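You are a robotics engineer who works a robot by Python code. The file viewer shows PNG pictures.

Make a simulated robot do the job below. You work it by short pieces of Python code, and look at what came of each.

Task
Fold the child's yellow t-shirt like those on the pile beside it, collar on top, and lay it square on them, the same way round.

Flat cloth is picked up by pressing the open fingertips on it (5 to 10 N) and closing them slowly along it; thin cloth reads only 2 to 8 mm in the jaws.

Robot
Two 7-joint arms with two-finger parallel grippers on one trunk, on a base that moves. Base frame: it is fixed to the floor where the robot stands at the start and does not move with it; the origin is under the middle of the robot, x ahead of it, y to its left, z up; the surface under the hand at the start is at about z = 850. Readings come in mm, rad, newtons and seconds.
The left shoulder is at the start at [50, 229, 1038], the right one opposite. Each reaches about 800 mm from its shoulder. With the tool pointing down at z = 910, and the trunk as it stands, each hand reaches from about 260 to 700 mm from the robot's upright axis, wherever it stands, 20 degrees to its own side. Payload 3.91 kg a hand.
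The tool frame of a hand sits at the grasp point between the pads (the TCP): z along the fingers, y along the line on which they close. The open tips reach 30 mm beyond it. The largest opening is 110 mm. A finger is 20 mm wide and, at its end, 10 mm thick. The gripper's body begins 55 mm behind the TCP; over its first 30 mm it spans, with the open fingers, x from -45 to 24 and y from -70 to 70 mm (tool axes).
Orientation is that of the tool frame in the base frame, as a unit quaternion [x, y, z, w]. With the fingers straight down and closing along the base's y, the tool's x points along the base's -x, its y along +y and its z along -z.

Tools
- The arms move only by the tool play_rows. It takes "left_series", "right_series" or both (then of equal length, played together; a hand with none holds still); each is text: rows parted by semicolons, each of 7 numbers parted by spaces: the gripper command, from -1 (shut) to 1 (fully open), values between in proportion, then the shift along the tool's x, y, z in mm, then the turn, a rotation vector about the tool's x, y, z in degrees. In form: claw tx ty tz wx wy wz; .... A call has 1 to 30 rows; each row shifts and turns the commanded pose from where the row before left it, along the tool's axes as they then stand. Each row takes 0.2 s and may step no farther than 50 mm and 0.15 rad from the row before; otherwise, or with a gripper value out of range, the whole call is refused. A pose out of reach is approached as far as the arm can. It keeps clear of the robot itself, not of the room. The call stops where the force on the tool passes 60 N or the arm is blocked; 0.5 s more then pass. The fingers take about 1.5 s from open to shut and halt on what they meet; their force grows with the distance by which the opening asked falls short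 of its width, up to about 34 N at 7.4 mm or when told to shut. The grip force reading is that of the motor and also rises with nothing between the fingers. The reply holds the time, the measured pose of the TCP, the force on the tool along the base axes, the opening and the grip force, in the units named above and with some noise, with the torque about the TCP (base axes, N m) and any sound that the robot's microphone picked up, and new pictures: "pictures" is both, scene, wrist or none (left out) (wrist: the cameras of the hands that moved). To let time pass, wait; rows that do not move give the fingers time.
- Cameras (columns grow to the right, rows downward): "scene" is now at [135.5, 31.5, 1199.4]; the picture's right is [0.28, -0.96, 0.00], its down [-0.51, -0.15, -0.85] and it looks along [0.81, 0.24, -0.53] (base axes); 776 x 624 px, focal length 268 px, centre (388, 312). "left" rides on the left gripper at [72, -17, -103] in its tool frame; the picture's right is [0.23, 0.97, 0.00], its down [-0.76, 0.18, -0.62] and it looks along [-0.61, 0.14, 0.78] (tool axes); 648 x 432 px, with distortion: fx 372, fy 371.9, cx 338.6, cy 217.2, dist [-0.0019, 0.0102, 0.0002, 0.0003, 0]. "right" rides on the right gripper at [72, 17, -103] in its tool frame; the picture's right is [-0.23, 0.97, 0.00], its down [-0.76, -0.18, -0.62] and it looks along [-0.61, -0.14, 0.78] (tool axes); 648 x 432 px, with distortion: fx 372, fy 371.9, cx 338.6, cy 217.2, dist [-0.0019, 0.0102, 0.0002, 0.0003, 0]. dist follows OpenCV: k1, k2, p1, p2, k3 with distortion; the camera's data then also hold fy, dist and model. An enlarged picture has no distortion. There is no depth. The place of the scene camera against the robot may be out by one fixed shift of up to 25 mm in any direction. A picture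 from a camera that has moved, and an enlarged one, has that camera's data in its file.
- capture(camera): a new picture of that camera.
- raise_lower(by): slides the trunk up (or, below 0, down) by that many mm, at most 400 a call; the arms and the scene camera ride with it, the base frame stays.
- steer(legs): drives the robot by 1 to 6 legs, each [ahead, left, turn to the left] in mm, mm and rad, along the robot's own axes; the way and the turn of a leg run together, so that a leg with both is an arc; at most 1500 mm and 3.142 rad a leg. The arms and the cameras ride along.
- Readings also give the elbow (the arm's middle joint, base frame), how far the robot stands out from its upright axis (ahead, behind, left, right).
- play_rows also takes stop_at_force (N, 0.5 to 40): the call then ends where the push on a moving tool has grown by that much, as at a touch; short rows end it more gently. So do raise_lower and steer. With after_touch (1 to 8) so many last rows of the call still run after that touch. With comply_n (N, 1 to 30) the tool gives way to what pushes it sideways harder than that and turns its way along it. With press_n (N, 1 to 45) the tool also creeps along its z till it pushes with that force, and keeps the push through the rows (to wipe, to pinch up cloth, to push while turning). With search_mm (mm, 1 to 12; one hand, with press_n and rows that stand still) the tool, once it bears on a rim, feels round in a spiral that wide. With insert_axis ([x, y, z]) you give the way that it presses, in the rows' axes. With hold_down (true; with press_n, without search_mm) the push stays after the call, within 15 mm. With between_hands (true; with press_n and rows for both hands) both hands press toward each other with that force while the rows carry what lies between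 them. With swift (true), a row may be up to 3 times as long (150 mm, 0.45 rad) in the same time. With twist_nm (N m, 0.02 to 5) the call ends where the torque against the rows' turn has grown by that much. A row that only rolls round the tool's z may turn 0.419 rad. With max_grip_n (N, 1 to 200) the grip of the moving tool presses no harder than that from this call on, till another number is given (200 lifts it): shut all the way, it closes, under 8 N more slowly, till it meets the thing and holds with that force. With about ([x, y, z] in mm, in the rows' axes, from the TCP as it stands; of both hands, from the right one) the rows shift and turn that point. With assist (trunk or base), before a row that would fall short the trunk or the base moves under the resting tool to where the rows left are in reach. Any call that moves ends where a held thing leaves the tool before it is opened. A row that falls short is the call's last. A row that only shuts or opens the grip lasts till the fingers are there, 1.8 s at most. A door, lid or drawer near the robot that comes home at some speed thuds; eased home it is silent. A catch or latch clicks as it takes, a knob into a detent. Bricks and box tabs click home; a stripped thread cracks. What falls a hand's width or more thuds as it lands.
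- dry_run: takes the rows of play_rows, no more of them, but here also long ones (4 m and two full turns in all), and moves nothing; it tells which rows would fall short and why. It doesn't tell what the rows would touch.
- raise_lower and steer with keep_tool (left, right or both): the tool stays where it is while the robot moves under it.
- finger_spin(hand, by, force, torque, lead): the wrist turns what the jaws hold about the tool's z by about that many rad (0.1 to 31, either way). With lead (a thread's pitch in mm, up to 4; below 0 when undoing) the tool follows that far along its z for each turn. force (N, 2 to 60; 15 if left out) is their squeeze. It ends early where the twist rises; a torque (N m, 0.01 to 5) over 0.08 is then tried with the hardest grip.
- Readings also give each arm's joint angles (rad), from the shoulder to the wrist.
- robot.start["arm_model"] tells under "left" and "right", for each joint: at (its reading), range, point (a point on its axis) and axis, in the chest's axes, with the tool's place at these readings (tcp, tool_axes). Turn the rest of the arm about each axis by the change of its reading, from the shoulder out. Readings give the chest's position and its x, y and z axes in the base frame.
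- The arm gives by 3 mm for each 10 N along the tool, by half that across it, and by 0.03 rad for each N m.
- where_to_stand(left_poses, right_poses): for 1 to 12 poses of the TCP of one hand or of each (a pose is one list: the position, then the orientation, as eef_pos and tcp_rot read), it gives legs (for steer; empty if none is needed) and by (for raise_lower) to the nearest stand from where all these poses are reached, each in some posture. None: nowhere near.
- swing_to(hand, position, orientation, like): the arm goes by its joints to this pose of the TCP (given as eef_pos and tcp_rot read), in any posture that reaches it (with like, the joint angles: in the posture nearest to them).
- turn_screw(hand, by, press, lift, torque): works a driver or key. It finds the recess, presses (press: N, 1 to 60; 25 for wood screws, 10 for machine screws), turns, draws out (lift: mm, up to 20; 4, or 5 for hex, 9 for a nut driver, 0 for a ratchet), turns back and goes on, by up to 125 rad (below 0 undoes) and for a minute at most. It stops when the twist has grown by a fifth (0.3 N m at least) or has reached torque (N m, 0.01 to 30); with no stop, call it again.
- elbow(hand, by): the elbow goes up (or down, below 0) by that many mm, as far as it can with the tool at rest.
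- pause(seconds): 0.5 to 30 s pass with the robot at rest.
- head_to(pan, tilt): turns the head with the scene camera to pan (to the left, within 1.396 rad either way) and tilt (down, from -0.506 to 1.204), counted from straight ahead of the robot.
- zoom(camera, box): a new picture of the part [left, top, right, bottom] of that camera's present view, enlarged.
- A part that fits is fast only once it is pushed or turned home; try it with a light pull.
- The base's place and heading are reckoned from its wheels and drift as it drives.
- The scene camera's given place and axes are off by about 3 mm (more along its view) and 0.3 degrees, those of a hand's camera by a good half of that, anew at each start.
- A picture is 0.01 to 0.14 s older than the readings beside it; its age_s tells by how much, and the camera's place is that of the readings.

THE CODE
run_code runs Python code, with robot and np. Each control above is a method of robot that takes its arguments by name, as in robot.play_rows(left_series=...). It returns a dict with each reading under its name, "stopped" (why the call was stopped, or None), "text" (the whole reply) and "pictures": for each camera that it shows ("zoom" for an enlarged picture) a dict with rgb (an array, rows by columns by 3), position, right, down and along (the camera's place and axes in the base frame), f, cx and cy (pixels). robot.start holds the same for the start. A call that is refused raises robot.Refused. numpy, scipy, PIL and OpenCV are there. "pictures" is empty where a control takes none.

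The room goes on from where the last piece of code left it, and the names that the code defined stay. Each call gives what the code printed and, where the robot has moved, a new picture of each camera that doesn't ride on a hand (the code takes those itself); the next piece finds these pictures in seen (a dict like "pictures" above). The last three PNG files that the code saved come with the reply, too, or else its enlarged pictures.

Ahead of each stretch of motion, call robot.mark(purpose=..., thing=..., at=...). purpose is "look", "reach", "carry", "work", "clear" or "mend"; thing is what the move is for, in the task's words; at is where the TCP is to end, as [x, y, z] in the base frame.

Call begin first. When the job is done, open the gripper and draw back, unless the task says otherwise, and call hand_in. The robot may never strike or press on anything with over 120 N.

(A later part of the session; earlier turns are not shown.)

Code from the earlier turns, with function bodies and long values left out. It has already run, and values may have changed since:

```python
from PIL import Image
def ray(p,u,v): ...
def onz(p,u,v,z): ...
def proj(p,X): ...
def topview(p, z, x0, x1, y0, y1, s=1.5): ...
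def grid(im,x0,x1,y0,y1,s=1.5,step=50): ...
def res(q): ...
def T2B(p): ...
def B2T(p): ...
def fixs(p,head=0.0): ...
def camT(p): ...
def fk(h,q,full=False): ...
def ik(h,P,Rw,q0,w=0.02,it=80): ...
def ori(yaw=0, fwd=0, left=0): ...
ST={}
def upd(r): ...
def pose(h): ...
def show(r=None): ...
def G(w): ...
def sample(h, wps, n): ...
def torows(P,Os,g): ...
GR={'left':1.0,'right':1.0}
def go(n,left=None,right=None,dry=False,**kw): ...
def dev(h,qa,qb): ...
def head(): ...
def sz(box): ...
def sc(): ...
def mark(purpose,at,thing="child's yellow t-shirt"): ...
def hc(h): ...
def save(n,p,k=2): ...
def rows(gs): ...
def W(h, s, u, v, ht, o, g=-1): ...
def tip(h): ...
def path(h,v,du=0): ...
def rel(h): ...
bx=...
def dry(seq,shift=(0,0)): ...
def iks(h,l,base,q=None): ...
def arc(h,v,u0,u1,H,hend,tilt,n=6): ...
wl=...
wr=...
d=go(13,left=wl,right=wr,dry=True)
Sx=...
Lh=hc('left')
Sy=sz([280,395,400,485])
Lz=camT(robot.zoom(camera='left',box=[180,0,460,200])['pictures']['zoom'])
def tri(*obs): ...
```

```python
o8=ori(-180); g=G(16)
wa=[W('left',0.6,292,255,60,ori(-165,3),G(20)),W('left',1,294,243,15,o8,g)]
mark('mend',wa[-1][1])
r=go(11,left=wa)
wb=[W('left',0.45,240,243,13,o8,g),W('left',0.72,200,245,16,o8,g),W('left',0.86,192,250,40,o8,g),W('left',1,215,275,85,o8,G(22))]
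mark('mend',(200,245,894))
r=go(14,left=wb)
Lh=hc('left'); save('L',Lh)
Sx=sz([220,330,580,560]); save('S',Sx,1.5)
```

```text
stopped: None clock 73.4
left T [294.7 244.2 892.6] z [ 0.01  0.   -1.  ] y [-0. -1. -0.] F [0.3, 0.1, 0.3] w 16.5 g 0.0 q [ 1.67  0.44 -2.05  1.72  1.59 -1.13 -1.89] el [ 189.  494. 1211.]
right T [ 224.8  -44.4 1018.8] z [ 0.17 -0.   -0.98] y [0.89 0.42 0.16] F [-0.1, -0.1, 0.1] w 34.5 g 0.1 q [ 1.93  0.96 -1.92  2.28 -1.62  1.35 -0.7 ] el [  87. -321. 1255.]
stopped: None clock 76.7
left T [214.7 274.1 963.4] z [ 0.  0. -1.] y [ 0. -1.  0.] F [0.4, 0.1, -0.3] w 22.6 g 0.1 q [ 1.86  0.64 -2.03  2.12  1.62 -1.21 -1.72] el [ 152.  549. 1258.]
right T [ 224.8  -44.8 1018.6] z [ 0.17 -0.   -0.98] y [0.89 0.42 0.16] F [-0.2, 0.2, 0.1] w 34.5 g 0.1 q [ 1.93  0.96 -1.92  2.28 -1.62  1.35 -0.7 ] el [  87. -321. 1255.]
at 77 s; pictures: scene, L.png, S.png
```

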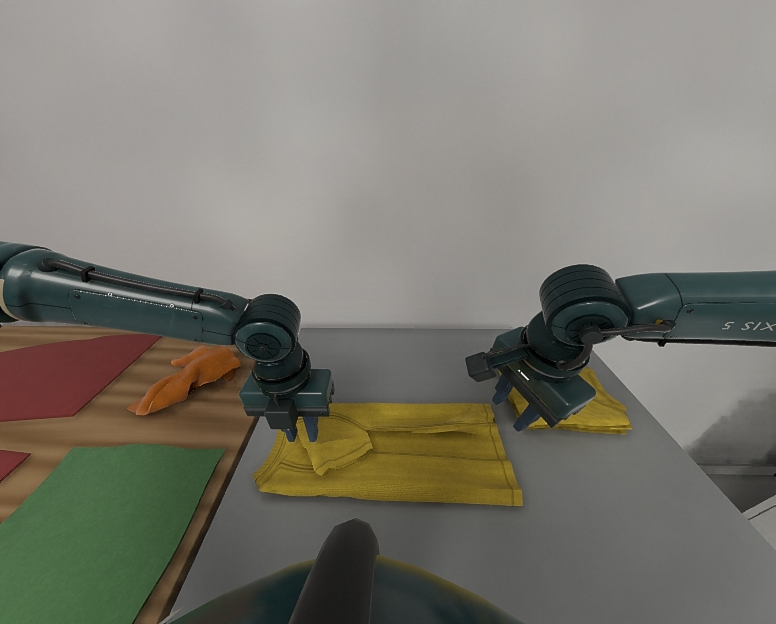

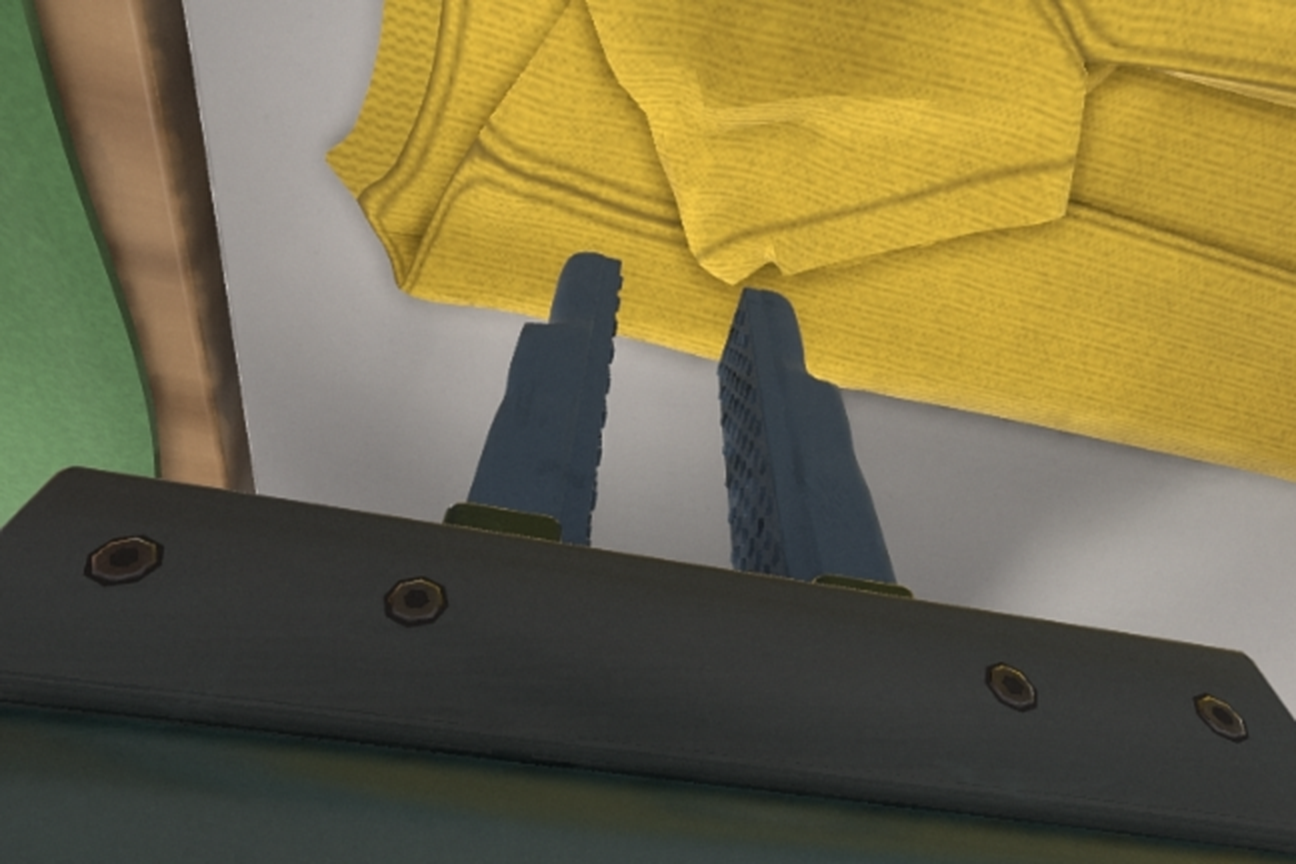

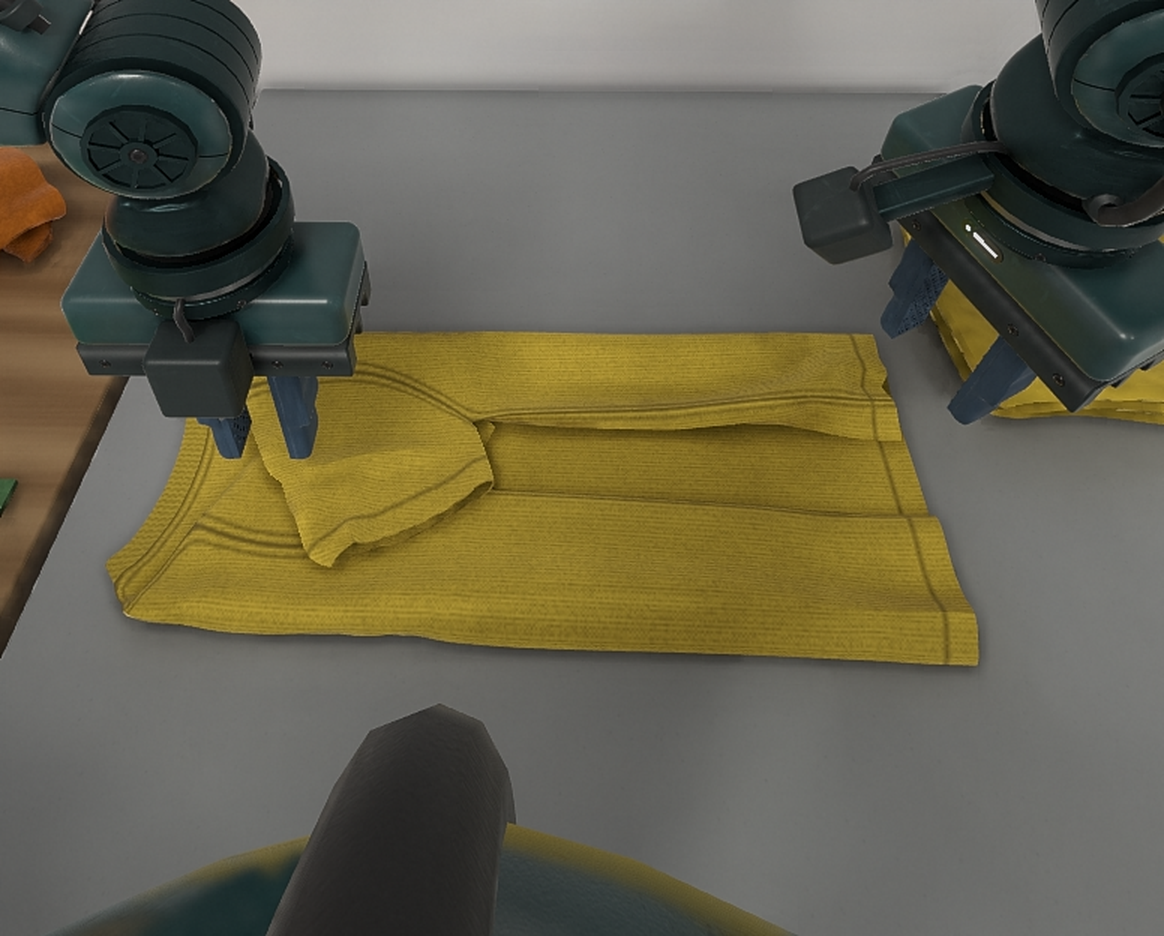

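```python
g=G(38)
oL=ori(-180); oR=ori(0,3)
wl=[W('left',0.45,315,330,90,oL,g),W('left',1,329,343,28,oL,g)]
wr=[W('right',0.35,200,110,130,ori(-35,8),g),W('right',0.75,185,305,80,ori(-5,4),g),W('right',1,184,344,28,oR,g)]
d=go(18,left=wl,right=wr,dry=True)
dry({'left':wl+[W('left',0,329,343,0,oL),W('left',0,329,250,100,ori(-180,0,10)),W('left',0,329,150,185,ori(-180,0,22)),W('left',0,329,350,185,ori(-180,0,22)),W('left',0,329,165,25,ori(-180,0,45))],
     'right':wr[1:]+[W('right',0,184,344,0,oR),W('right',0,184,250,100,ori(0,3,10)),W('right',0,184,150,185,ori(0,3,22)),W('right',0,184,350,185,ori(0,3,22)),W('right',0,184,165,25,ori(0,3,45))]})
if 'every row' in d['text']:
    mark('reach',wl[-1][1])
    r=go(18,left=wl,right=wr)
    Lh,Rh=hc('left'),hc('right'); save('L',Lh); save('R',Rh)
    bl=(150,390,220,420)
    Image.fromarray(np.hstack([grid(topview(Lh,856,*bl,s=3.3),*bl,s=3.3,step=25),grid(topview(Rh,862,*bl,s=3.3),*bl,s=3.3,step=25)])).save('top.png')
```

```text
every row is in reach
every row is in reach
stopped: None clock 80.7
left T [328.7 343.1 905.5] z [-0.01  0.   -1.  ] y [ 0. -1. -0.] F [0.2, -0.3, 0.2] w 38.6 g 0.0 q [ 1.7   0.66 -2.07  1.66  1.65 -1.15 -2.18] el [ 155.  556. 1217.]
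right T [182.9 344.5 913.3] z [ 0.06 -0.   -1.  ] y [ 0.  1. -0.] F [-0.1, 0.0, -0.2] w 37.7 g 0.0 q [ 1.57 -0.39 -1.87  1.3  -1.54  1.29 -1.45] el [ 181.   56. 1187.]
at 81 s; pictures: scene, L.png, R.png, top.png
```

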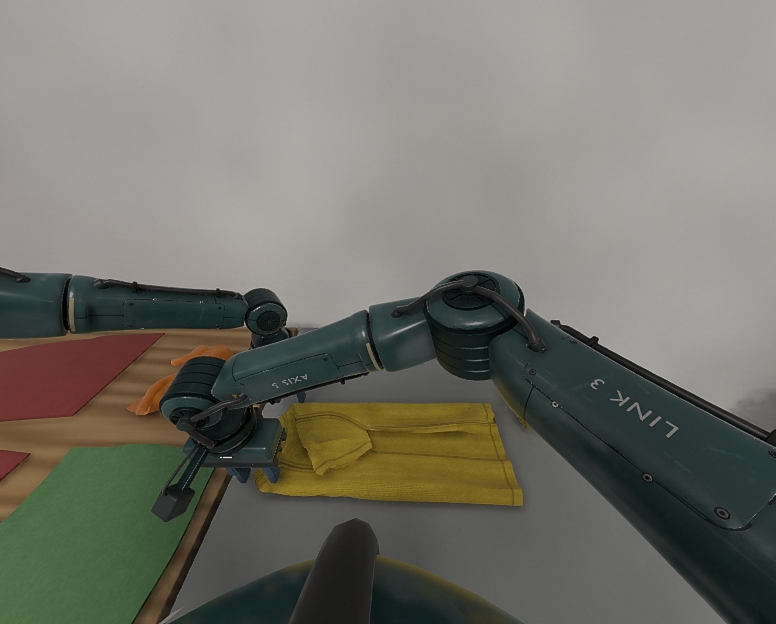

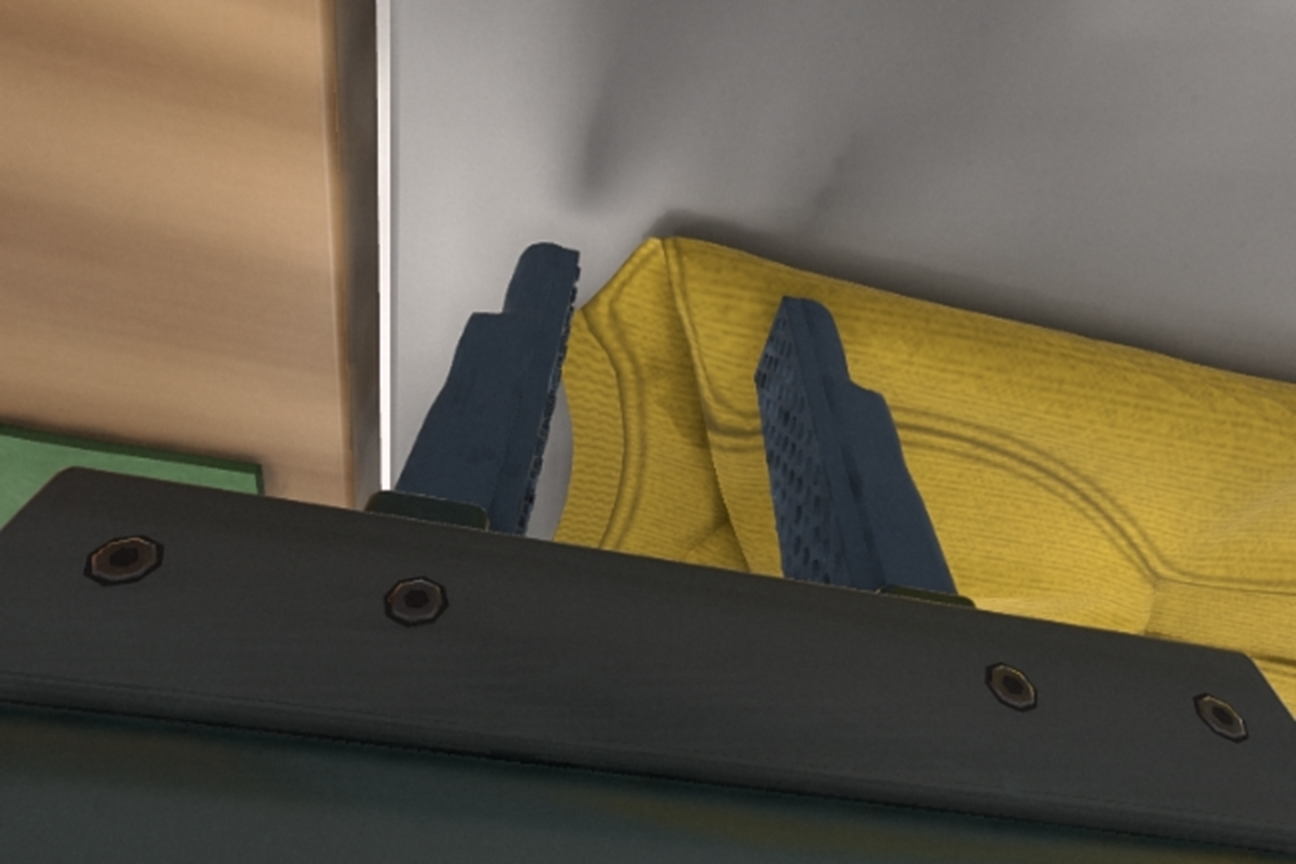

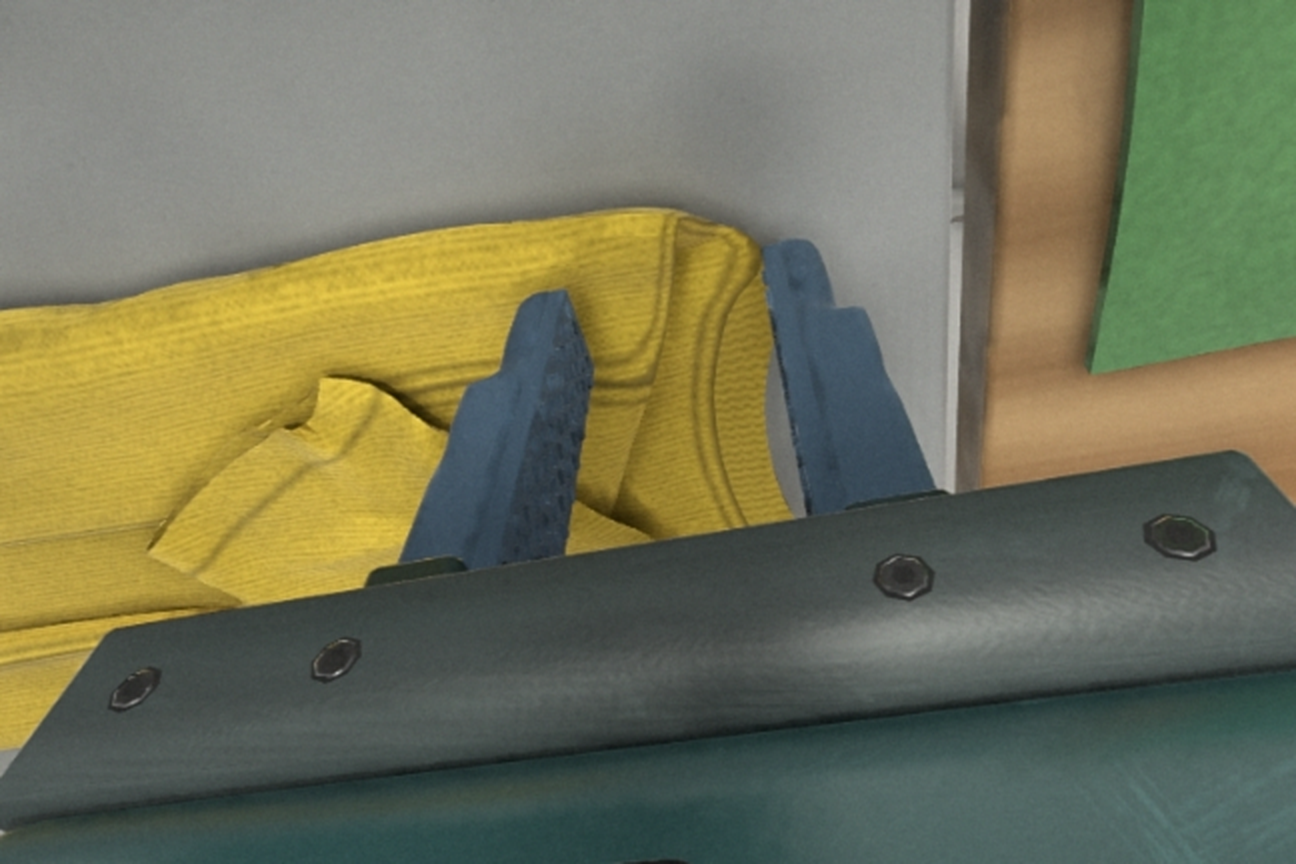

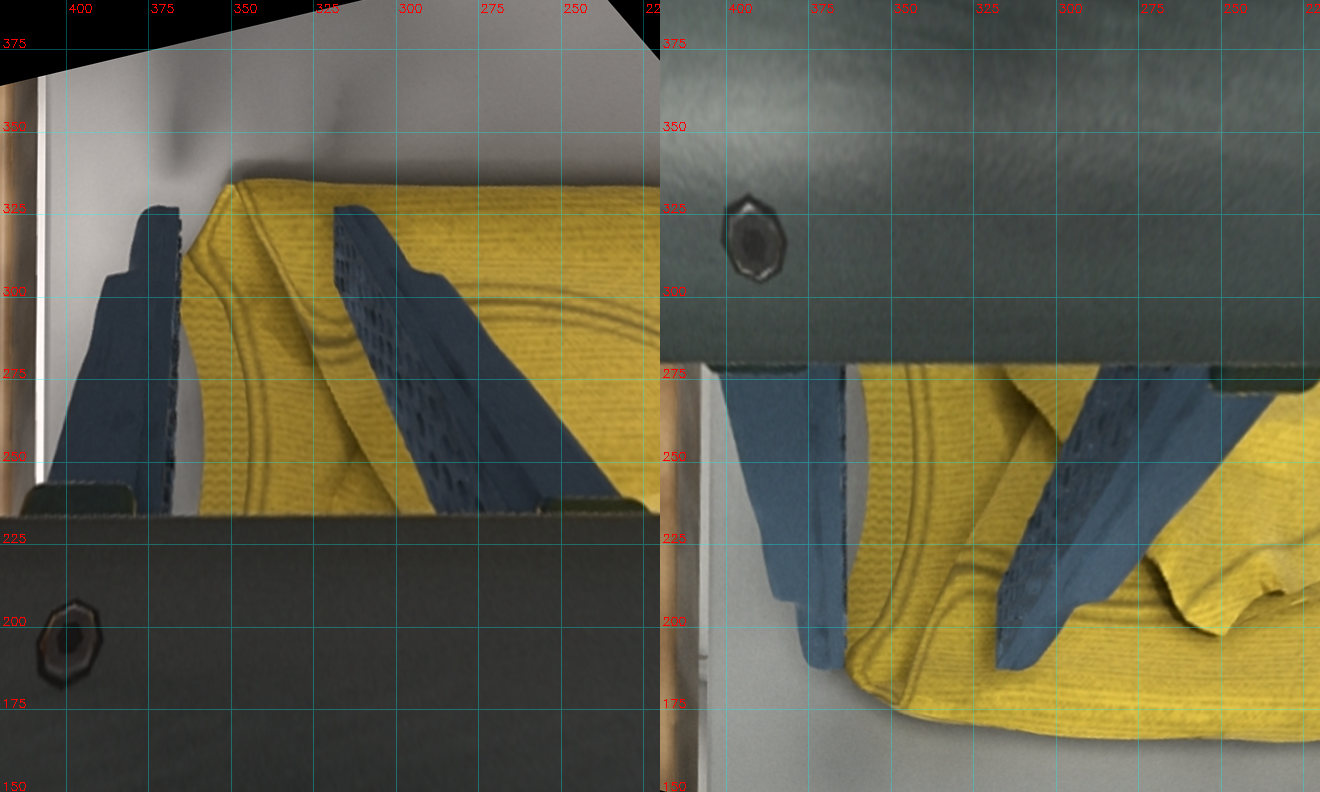

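```python
oL=ori(-180,0,-2); oR=ori(0,2,-2)
wl=[W('left',1,326,341,6,oL,g)]; wr=[W('right',1,183.5,340,6,oR,g)]
d=go(4,left=wl,right=wr,dry=True)
mark('reach',wl[-1][1])
r=go(4,left=wl,right=wr)
r=robot.play_rows(left_series=rows([g]*5),right_series=rows([g]*5),press_n=7); show(r)
if min(ST['left_force'][2],ST['right_force'][2])>4:
    mark('work',wl[-1][1])
    s=rows(list(np.linspace(g,-1,10)[1:])+[-1,-1])
    r=robot.play_rows(left_series=s,right_series=s,press_n=7); show(r); GR.update(left=-1,right=-1)
Lh,Rh=hc('left'),hc('right'); save('L',Lh); save('R',Rh)
Sx=sz([220,330,580,560])
Image.fromarray(grid(topview(Sx,858,*bx,s=2.2),*bx,s=2.2,step=25)).save('top.png')
```

```text
every row is in reach
stopped: None clock 81.8
left T [326.9 342.6 884.1] z [ 0.   -0.04 -1.  ] y [-0.   -1.    0.04] F [0.1, -0.1, 0.9] w 38.6 g 0.1 q [ 1.67  0.67 -2.09  1.66  1.64 -1.07 -2.2 ] el [ 155.  558. 1207.]
right T [182.2 340.6 890.7] z [ 0.03 -0.03 -1.  ] y [-0.    1.   -0.03] F [0.0, 0.1, -0.1] w 37.7 g 0.0 q [ 1.52 -0.4  -1.91  1.25 -1.54  1.29 -1.48] el [ 180.   60. 1173.]
stopped: None clock 83.2
left T [326.8 341.9 878.8] z [ 0.01 -0.04 -1.  ] y [-0.   -1.    0.04] F [-0.4, 0.7, 6.9] w 38.3 g 0.1 q [ 1.66  0.66 -2.09  1.65  1.63 -1.06 -2.2 ] el [ 155.  557. 1204.]
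right T [181.9 340.9 884.8] z [ 0.03 -0.03 -1.  ] y [-0.    1.   -0.03] F [0.3, -0.2, 6.9] w 37.7 g 0.1 q [ 1.51 -0.41 -1.92  1.24 -1.54  1.28 -1.49] el [ 178.   63. 1169.]
stopped: None clock 90.9
left T [326.6 341.8 879.8] z [ 0.01 -0.04 -1.  ] y [-0.   -1.    0.04] F [0.0, 0.5, 6.1] w 4.3 g 9.0 q [ 1.65  0.67 -2.08  1.65  1.62 -1.07 -2.2 ] el [ 155.  559. 1203.]
right T [182.6 340.2 885.8] z [ 0.04 -0.03 -1.  ] y [ 0.    1.   -0.03] F [0.6, -0.7, 6.6] w 4.3 g 34.2 q [ 1.52 -0.4  -1.92  1.24 -1.55  1.28 -1.48] el [ 179.   61. 1170.]
at 91 s; pictures: scene, L.png, R.png, top.png
```

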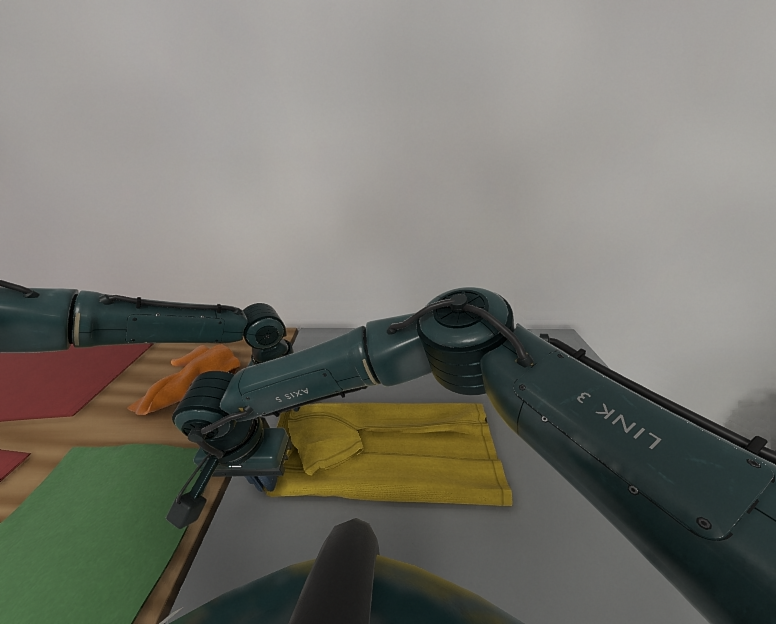

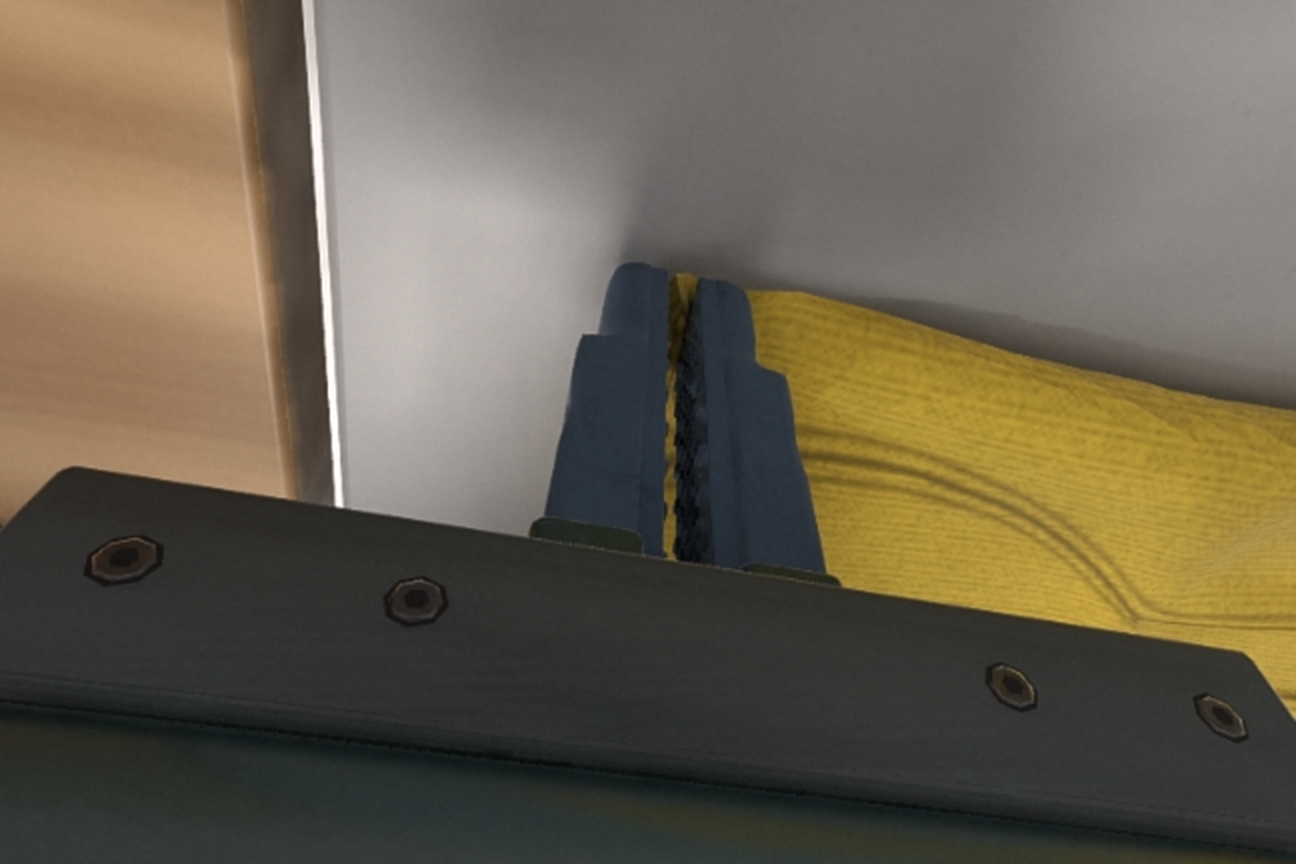

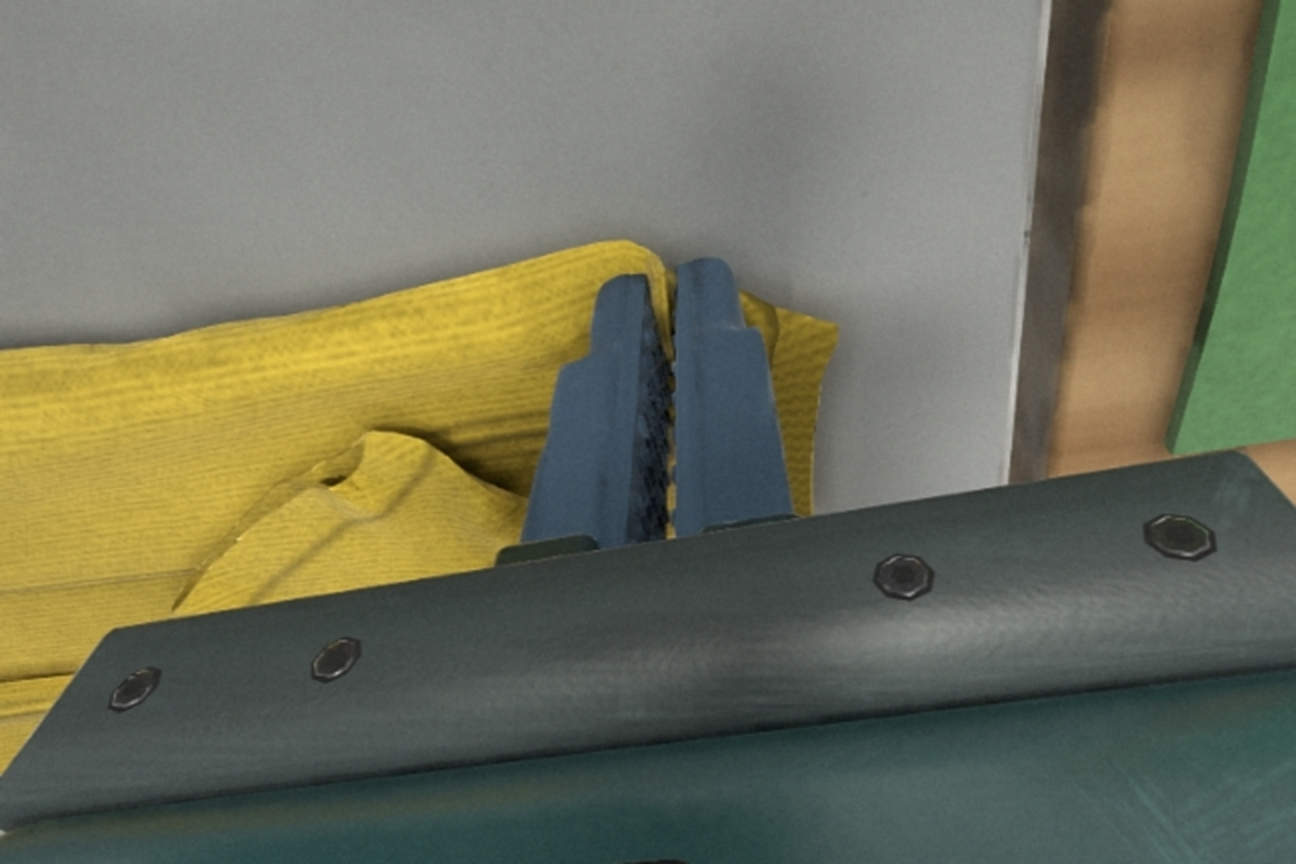

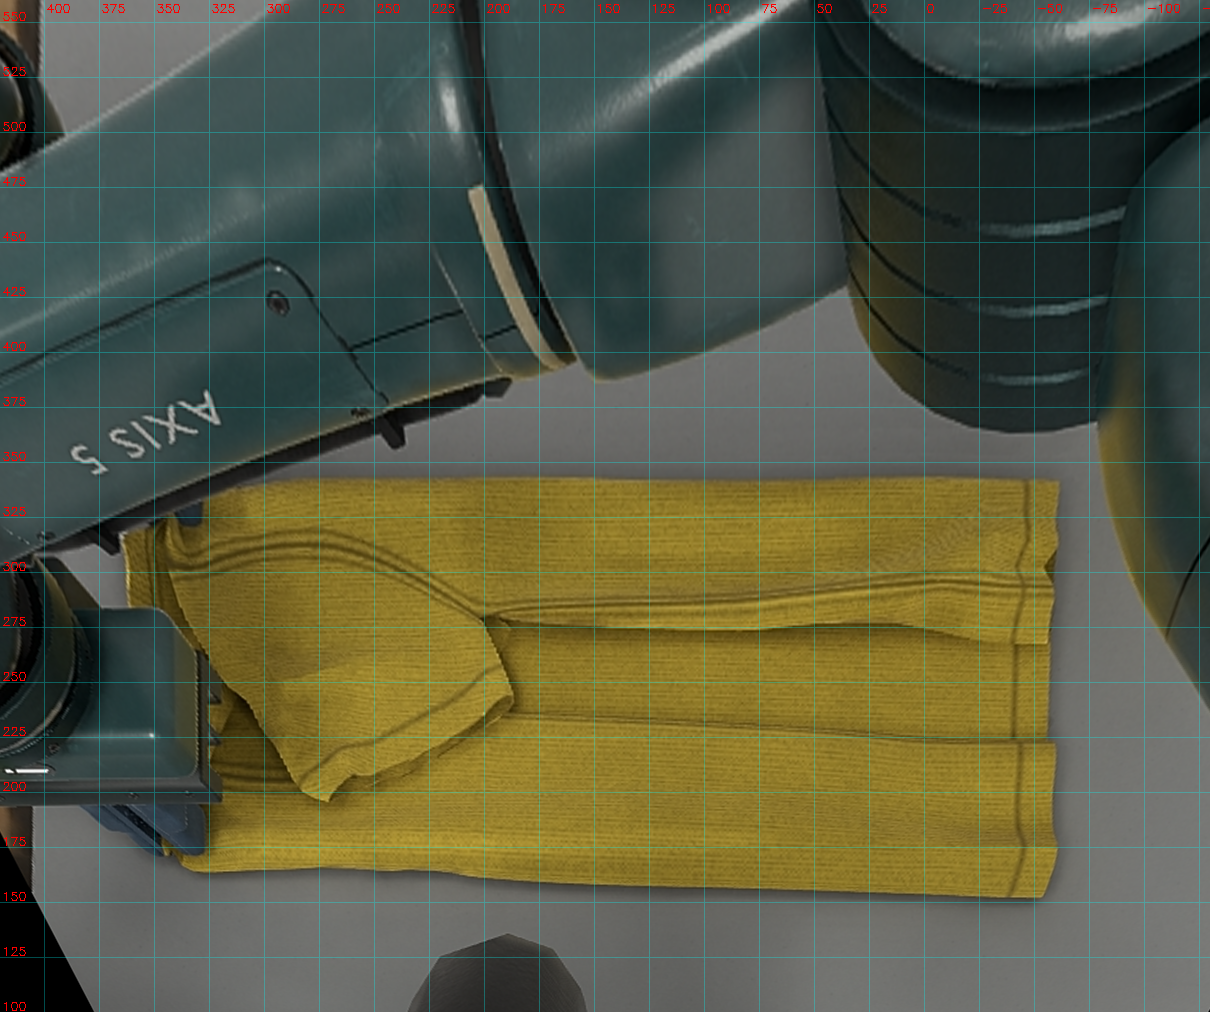

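```python
def oo(h,t,f=0): return ori(-180,f,t) if h=='left' else ori(0,2+f,t)
def up(h,u): return [W(h,0.2,u,330,28,oo(h,2)),W(h,0.6,u-2,255,102,oo(h,12)),W(h,1,u-3.5,160,176,oo(h,22))]
wl=up('left',327); wr=up('right',183.5)
d=go(14,left=wl,right=wr,dry=True)
if 'every row' in d['text']:
    mark('work',wl[-1][1])
    r=go(14,left=wl,right=wr)
    Lh,Rh=hc('left'),hc('right'); save('L',Lh); save('R',Rh)
    Sx=sz([220,280,580,560]); save('S',Sx,1.5)
```

```text
every row is in reach
stopped: None clock 94.2
left T [ 324.   147.8 1047.1] z [-0.01  0.38 -0.92] y [-0.   -0.93 -0.38] F [0.6, 0.4, -0.6] w 3.8 g 6.5 q [ 1.89 -0.07 -1.93  1.23  1.87 -1.71 -1.96] el [ 196.  340. 1282.]
right T [ 179.6  149.9 1055.2] z [ 0.03  0.37 -0.93] y [-0.    0.93  0.37] F [0.8, 0.8, 0.5] w 4.1 g 33.6 q [ 1.76  0.54 -1.62  2.18 -1.47  1.14 -1.48] el [ 174. -222. 1243.]
at 97 s; pictures: scene, L.png, R.png, S.png
```

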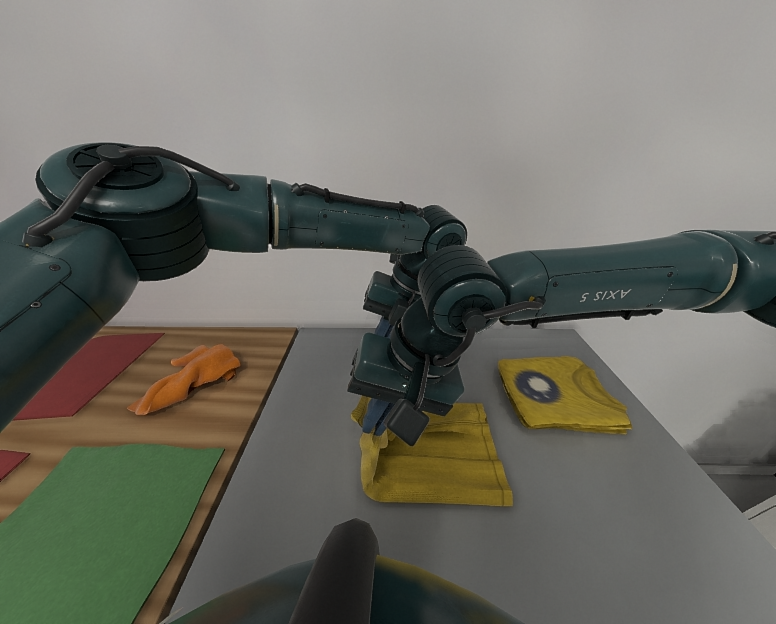

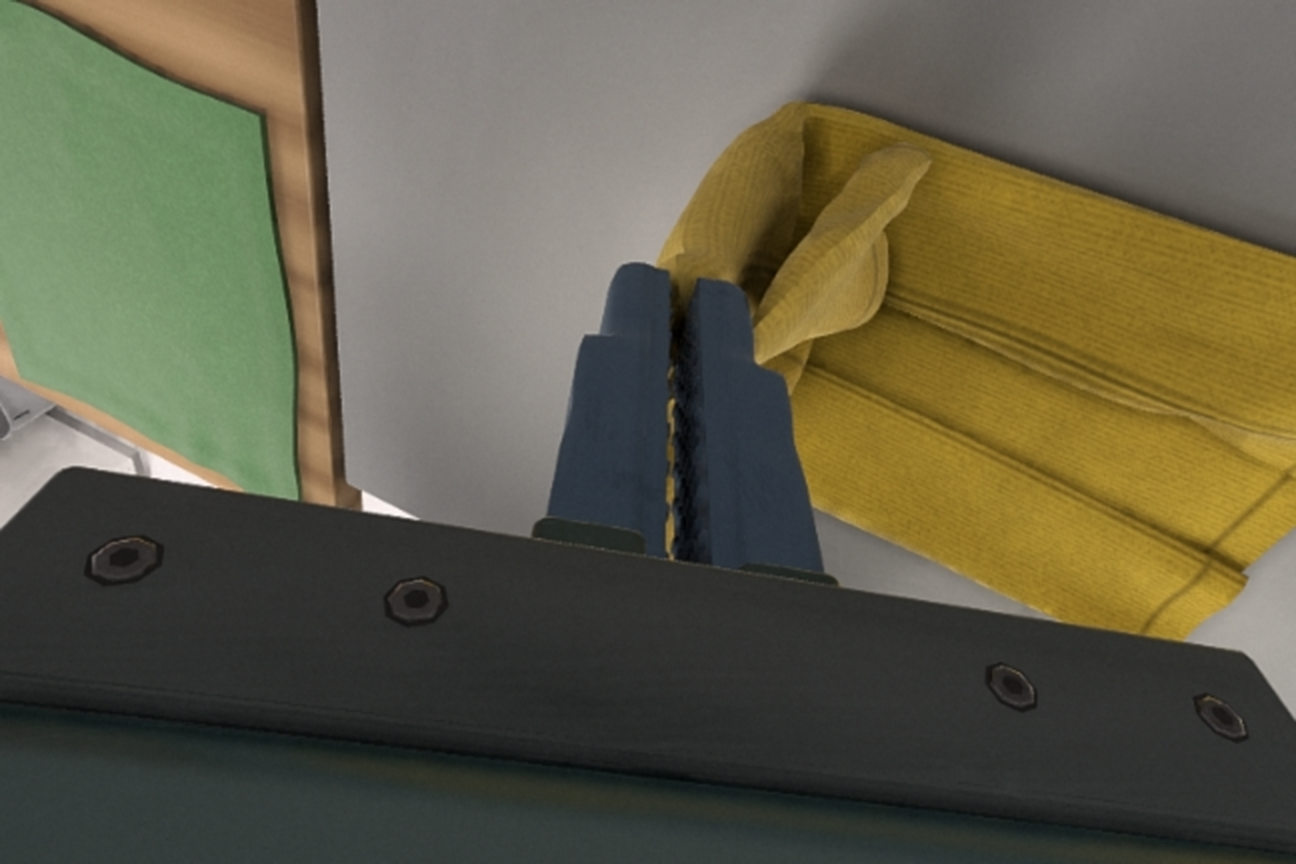

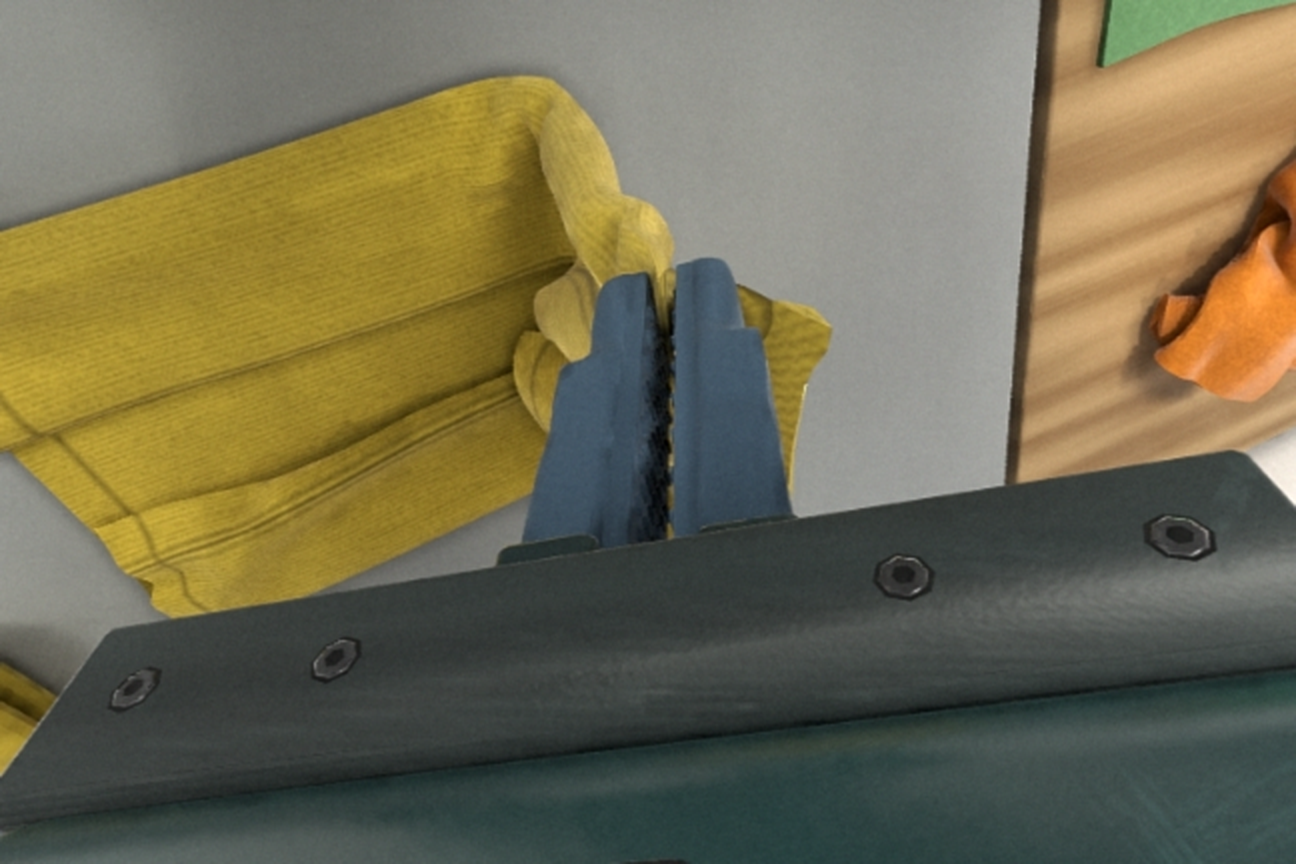

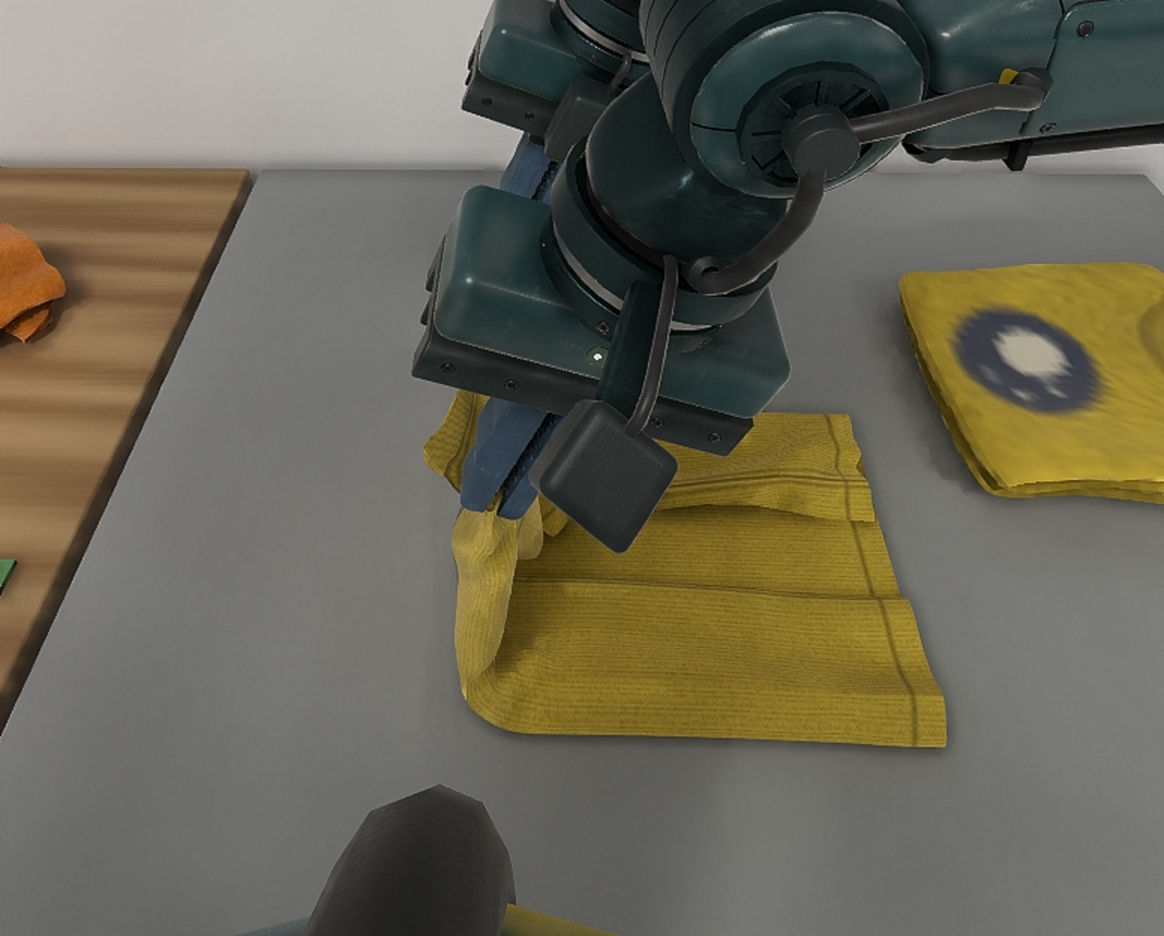

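```python
Lz=camT(robot.zoom(camera='left',box=[300,30,520,220])['pictures']['zoom']); save('Lz',Lz,2)
Rz=camT(robot.zoom(camera='right',box=[190,20,430,240])['pictures']['zoom']); save('Rz',Rz,2)
Sy=sz([330,385,460,515]); save('S',Sy,1.6)
print(tip('left'),tip('right'))
```

```text
[323.77678043 159.22638313 171.65006229] [180.60310117 161.14658812 172.79026801]
at 98 s; pictures: Lz.png, Rz.png, S.png
```

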